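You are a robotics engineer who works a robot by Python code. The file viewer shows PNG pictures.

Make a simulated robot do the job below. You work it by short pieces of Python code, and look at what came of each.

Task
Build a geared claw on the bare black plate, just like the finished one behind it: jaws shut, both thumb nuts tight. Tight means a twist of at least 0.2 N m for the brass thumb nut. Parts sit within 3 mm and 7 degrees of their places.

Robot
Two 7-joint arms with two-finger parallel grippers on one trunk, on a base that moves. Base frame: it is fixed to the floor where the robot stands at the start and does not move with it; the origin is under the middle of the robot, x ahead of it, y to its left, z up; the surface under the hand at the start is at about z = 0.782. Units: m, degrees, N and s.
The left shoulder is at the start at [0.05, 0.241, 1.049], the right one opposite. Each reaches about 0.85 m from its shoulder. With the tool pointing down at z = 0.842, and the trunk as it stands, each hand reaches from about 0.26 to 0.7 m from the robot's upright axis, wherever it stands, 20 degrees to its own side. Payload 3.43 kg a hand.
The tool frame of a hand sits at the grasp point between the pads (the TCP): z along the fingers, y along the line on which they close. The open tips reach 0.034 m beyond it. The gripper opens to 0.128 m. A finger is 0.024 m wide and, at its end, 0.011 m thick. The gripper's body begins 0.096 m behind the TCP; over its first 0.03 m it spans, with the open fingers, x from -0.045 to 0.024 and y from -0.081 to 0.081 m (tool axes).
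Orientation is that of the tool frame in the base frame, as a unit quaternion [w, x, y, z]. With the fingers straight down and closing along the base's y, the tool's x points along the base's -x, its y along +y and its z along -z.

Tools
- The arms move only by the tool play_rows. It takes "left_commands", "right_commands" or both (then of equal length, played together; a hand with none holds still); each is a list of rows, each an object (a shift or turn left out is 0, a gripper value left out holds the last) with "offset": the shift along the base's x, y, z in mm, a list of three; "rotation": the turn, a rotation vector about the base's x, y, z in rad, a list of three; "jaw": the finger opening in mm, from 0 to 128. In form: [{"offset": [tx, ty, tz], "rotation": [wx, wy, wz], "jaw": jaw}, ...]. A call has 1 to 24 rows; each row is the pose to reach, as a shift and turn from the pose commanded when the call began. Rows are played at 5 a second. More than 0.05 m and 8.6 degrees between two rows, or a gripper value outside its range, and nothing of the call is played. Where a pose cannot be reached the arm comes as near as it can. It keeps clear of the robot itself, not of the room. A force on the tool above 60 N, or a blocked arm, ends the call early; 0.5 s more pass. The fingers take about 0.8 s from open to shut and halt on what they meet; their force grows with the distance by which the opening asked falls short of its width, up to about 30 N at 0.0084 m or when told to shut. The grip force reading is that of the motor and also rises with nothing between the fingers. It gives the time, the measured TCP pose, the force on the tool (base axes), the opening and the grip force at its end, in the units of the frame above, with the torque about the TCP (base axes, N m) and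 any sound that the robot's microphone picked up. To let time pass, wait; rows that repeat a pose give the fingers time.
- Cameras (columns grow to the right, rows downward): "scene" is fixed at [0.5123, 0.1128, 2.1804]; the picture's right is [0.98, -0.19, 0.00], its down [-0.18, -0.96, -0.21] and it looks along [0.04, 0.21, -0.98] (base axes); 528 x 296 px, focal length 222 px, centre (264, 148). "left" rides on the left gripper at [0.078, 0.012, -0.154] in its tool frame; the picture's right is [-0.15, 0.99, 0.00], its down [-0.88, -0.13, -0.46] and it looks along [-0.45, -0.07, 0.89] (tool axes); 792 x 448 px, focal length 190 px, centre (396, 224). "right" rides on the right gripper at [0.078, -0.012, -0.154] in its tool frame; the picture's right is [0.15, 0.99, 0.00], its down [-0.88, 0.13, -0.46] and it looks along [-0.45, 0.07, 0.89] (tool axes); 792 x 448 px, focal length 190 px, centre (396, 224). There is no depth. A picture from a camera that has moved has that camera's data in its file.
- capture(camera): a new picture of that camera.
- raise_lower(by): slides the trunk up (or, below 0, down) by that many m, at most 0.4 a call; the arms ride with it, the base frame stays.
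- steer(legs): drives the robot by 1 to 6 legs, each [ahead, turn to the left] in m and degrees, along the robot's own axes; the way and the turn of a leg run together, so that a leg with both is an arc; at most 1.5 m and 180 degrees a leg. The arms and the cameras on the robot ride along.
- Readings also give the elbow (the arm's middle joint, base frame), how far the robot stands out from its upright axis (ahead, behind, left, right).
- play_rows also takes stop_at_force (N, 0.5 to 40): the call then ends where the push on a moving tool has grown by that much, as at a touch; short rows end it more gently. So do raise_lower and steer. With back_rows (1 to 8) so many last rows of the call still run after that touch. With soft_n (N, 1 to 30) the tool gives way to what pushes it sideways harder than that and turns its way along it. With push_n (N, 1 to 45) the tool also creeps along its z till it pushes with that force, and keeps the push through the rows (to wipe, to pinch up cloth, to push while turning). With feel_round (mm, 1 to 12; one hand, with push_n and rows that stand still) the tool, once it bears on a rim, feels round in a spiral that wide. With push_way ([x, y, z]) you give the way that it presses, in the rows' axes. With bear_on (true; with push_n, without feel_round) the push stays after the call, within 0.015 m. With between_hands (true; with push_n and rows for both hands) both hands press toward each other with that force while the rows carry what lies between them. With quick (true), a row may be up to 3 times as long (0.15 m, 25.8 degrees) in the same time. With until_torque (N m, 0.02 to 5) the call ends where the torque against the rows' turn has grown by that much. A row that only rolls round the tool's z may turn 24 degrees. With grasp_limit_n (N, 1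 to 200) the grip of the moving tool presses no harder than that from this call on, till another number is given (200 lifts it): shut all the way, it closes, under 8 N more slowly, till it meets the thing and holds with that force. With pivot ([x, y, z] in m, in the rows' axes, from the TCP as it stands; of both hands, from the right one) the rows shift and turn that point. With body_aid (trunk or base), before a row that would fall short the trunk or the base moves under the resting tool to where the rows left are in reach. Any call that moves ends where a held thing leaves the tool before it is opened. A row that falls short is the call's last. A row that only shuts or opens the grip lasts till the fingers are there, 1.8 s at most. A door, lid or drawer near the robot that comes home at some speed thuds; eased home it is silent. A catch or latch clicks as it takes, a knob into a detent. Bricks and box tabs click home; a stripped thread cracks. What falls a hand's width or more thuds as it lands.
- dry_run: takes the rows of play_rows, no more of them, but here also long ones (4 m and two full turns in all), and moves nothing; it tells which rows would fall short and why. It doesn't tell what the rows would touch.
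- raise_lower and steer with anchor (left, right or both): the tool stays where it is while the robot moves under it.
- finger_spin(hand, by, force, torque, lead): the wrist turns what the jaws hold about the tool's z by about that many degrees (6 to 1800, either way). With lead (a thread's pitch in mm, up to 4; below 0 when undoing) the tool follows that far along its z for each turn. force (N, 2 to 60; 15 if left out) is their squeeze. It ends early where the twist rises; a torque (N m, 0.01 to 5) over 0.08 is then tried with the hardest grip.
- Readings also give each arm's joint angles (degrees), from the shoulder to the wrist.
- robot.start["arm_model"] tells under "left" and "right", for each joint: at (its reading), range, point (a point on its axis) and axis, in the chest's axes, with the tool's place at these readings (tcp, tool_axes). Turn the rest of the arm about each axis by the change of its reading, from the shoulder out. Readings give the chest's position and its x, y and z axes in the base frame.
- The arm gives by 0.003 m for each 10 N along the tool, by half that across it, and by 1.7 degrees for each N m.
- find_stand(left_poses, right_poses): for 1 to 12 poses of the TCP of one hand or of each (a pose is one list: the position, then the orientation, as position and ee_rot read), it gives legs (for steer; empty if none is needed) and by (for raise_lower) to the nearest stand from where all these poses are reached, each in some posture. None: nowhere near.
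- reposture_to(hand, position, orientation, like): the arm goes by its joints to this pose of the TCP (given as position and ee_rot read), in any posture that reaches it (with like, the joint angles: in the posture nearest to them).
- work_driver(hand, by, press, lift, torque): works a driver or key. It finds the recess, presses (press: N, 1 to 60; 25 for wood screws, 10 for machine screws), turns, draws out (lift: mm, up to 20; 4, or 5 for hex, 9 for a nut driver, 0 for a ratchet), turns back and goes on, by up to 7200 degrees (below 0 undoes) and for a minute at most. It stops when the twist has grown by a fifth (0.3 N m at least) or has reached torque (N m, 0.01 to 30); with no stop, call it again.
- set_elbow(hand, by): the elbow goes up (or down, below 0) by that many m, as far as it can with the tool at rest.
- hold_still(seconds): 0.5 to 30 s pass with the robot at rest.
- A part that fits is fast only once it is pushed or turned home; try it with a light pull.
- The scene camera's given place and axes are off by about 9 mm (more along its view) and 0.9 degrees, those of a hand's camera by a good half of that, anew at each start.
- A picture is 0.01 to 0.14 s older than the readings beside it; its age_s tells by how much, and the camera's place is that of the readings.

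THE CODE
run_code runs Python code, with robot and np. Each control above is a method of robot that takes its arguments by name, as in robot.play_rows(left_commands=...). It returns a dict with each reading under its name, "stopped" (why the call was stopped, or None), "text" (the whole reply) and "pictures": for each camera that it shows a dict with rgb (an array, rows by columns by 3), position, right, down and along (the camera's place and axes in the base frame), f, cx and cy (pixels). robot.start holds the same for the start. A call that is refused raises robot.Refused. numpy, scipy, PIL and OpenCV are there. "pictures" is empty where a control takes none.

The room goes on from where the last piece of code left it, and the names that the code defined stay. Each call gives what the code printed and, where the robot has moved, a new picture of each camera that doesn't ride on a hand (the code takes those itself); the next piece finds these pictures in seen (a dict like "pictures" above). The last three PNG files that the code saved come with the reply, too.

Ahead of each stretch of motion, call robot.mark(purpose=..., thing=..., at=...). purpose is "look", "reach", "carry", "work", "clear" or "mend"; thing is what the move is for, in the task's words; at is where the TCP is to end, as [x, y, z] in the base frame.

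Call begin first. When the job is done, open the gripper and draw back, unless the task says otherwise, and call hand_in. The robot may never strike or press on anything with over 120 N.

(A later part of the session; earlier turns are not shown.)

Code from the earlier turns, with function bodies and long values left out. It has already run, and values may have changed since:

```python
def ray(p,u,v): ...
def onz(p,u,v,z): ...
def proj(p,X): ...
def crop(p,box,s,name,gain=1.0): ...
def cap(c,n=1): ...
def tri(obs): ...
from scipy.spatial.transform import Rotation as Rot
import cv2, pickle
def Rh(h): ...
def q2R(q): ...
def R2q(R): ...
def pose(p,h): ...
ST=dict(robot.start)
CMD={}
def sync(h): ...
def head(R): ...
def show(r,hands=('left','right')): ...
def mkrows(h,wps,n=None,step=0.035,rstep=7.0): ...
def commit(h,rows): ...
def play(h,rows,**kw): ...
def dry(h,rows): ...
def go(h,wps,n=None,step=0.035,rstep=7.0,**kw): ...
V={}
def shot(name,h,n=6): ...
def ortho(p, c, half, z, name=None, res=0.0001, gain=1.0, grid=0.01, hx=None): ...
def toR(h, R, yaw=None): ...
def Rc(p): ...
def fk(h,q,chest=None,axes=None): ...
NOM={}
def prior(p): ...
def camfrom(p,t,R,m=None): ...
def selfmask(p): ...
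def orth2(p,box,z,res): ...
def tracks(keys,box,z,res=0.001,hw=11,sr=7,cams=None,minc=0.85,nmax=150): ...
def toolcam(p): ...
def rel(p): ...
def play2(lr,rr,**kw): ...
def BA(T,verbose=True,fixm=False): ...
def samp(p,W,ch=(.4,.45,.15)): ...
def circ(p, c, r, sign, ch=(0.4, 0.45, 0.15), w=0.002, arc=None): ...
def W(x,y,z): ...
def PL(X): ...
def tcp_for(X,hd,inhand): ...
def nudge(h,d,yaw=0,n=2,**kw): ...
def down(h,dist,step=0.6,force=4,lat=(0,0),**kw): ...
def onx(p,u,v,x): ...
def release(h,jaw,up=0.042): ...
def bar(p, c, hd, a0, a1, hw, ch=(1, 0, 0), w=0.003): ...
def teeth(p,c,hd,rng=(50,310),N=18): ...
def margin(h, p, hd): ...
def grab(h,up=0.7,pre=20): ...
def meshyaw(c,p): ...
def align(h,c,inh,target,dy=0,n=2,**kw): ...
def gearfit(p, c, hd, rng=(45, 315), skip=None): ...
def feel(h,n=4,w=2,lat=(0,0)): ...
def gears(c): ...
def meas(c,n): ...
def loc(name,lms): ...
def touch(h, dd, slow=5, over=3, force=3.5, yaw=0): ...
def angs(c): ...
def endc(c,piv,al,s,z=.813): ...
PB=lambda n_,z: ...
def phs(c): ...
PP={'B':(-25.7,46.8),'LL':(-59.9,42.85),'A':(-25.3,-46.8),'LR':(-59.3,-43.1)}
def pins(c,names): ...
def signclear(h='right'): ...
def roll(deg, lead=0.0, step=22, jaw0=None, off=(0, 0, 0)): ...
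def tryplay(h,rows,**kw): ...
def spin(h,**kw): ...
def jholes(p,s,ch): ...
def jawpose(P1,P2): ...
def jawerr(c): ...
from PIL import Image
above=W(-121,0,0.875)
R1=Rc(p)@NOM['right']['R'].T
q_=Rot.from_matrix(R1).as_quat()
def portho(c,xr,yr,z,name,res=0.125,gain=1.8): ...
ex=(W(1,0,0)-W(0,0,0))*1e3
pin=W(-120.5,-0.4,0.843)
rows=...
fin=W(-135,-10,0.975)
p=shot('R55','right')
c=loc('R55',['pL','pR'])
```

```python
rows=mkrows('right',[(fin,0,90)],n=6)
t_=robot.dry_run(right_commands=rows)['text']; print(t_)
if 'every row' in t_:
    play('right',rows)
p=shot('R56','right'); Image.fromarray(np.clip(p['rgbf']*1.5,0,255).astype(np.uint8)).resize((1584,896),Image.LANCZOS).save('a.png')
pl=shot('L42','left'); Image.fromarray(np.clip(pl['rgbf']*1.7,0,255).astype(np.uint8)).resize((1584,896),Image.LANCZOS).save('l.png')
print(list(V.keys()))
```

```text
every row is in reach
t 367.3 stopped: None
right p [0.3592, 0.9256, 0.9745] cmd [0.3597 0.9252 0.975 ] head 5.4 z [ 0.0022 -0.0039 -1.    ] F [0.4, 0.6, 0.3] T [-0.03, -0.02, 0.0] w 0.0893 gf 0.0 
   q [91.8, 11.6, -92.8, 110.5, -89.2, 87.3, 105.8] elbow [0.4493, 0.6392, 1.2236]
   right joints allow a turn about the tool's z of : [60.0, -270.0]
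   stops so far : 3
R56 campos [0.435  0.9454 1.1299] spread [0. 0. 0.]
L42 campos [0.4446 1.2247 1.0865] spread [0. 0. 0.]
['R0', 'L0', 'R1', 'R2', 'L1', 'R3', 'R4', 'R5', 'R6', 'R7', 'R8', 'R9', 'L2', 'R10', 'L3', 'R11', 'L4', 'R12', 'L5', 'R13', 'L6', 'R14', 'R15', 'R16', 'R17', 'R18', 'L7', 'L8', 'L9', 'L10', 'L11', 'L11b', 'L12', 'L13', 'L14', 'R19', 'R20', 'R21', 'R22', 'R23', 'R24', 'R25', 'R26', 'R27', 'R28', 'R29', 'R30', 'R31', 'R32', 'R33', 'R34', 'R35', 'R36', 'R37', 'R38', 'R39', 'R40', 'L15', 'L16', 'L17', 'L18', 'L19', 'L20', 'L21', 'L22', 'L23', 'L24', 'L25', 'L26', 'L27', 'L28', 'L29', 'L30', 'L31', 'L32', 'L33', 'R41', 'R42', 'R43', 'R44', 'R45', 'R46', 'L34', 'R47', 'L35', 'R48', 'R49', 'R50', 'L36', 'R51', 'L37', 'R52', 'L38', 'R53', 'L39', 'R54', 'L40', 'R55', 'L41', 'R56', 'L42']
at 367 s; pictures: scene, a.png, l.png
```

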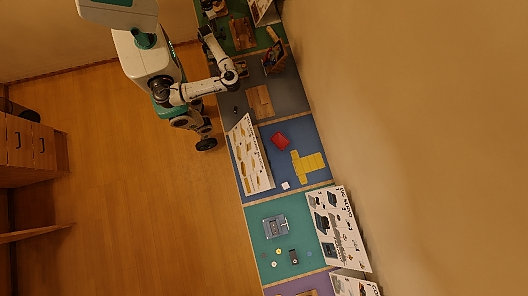

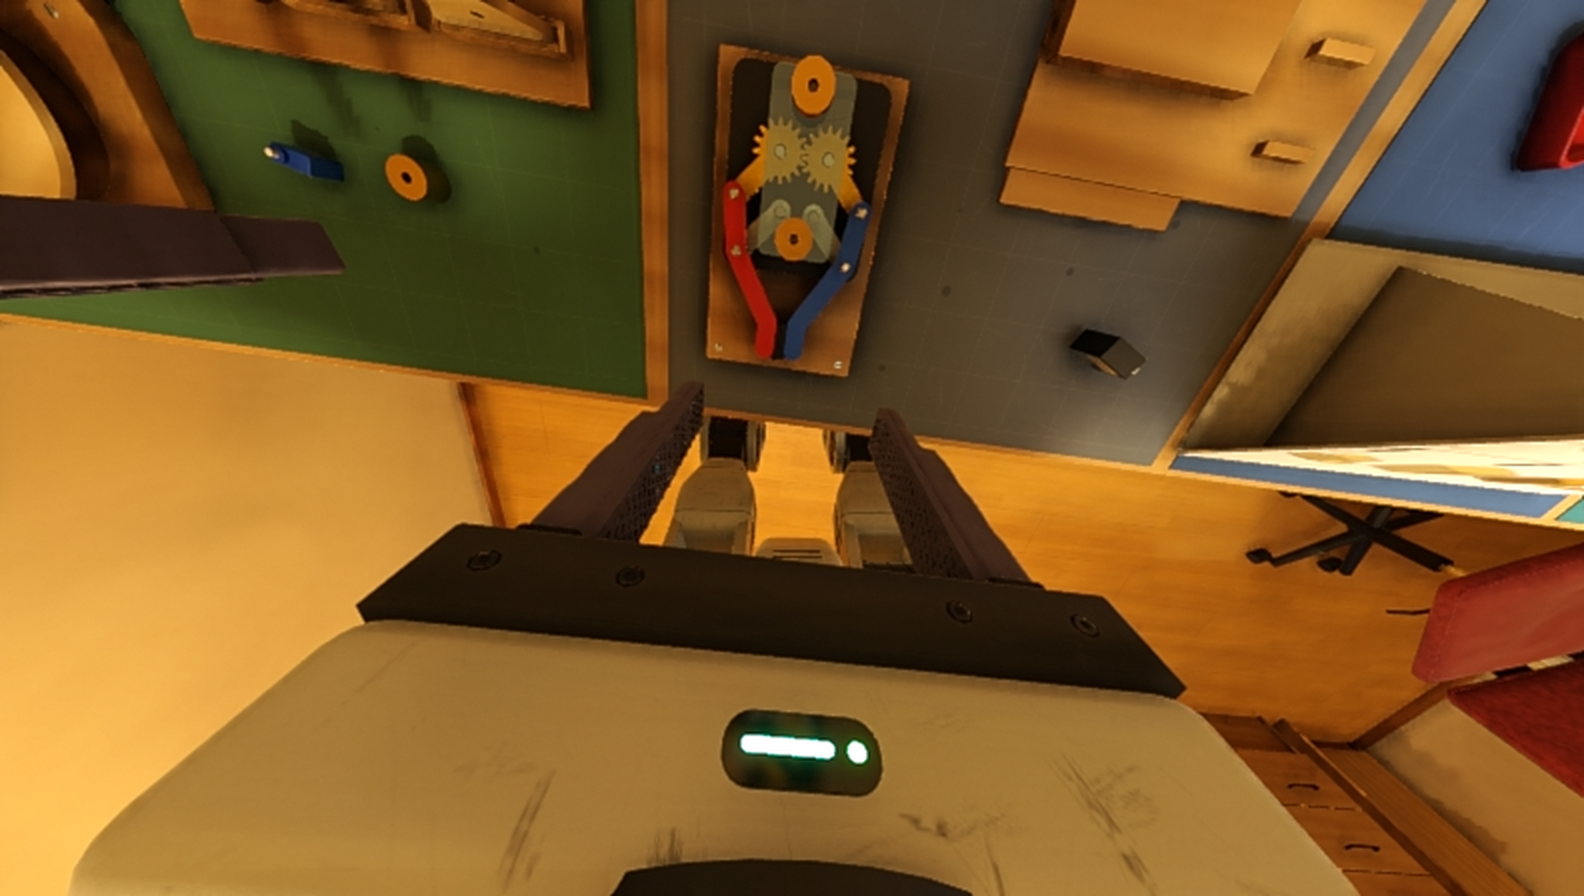

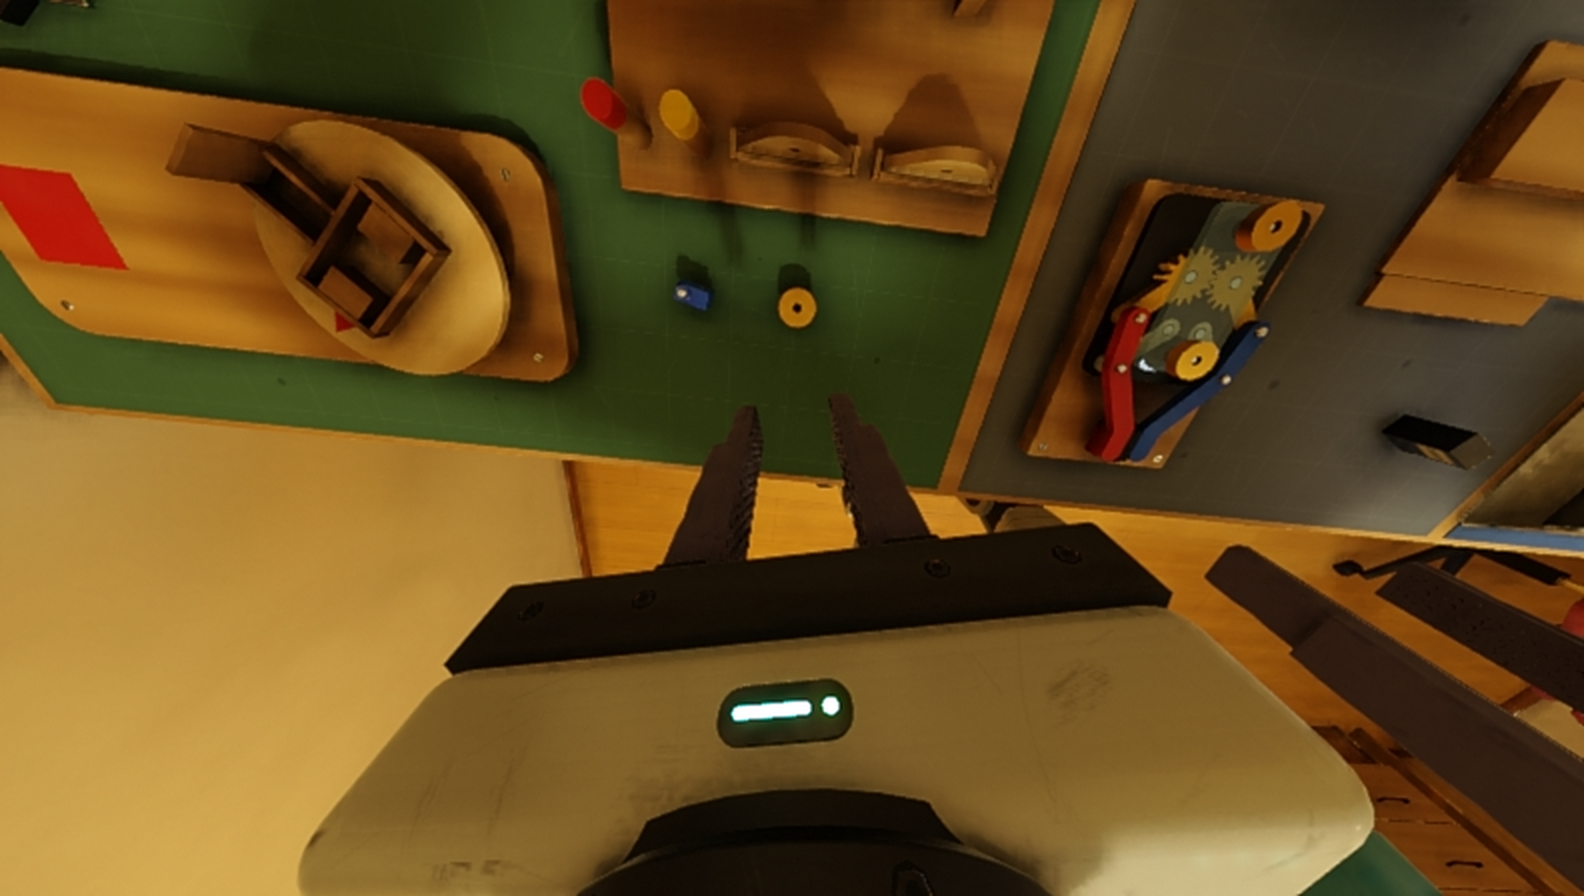

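```python
Xm=np.array([0.72,0.95,0.90]); best=[]
for k_,v_ in V.items():
    d_=Xm-np.array(v_['position']); z_=d_@np.array(v_['along'])
    if z_>0.02:
        u=396+190*(d_@np.array(v_['right']))/z_; w_=224+190*(d_@np.array(v_['down']))/z_
        if 30<u<760 and 25<w_<300: best.append((round(np.linalg.norm(d_),3),k_,int(u),int(w_)))
best.sort(); print(best)
for i,(dd_,k_,u,w_) in enumerate(best[:2]):
    crop(V[k_],(max(0,u-150),max(0,w_-130),min(792,u+150),min(448,w_+150)),4,'m%d.png'%i,1.6)
crop(V['R56'],(510,140,600,210),10,'blk.png',2.5)
```

```text
[(np.float64(0.257), 'L24', 166, 293), (np.float64(0.461), 'R12', 288, 204), (np.float64(0.737), 'L5', 304, 271), (np.float64(0.895), 'L3', 113, 167), (np.float64(0.903), 'L2', 103, 159), (np.float64(0.974), 'L0', 758, 285)]
at 367 s; pictures: m0.png, m1.png, blk.png
```

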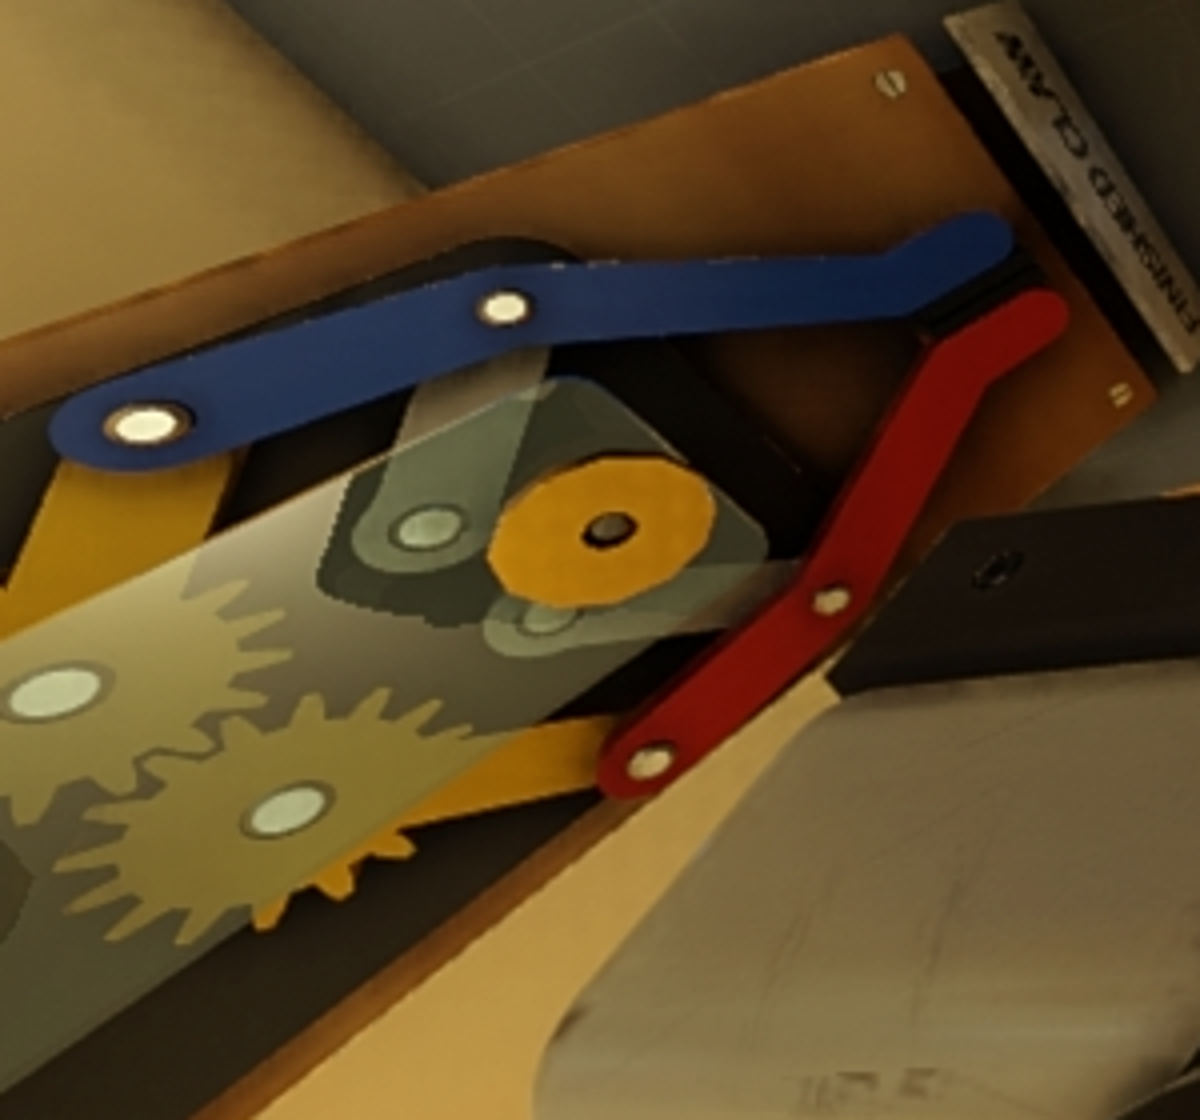

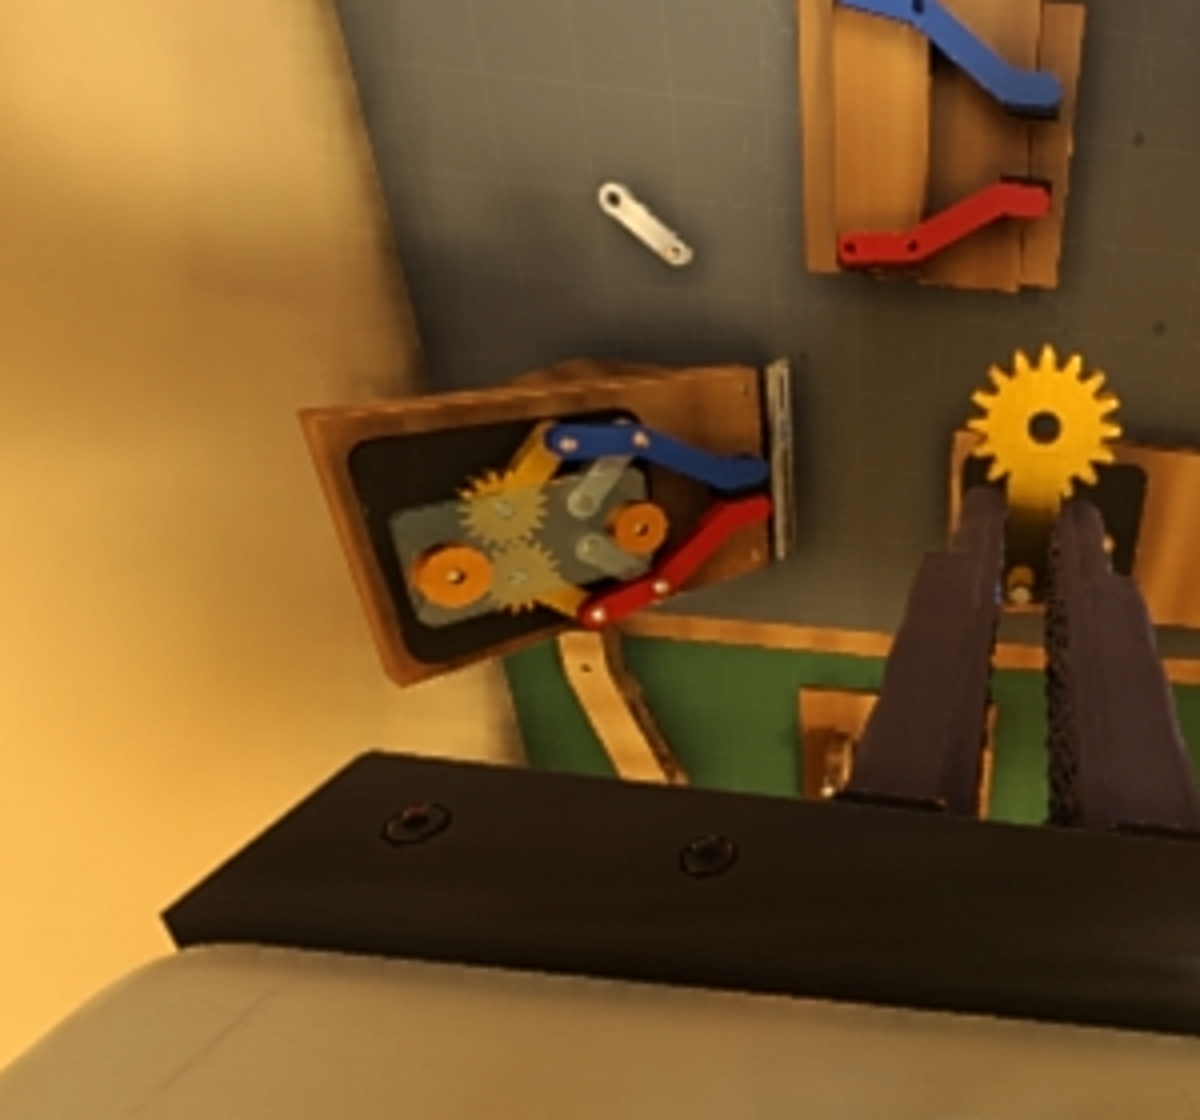

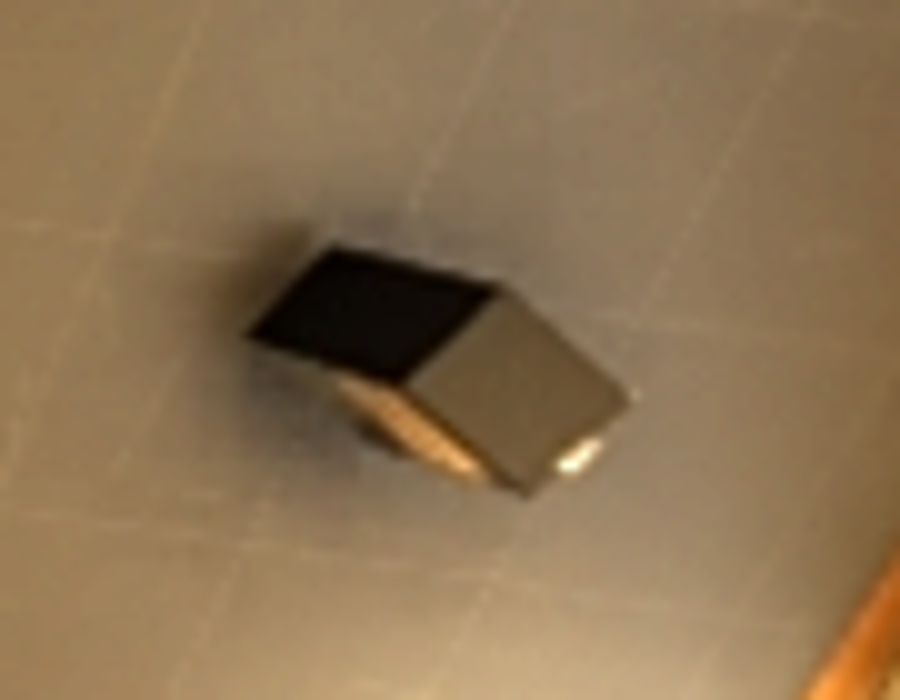

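Request:
hand_in()

```text
Handed in.
```

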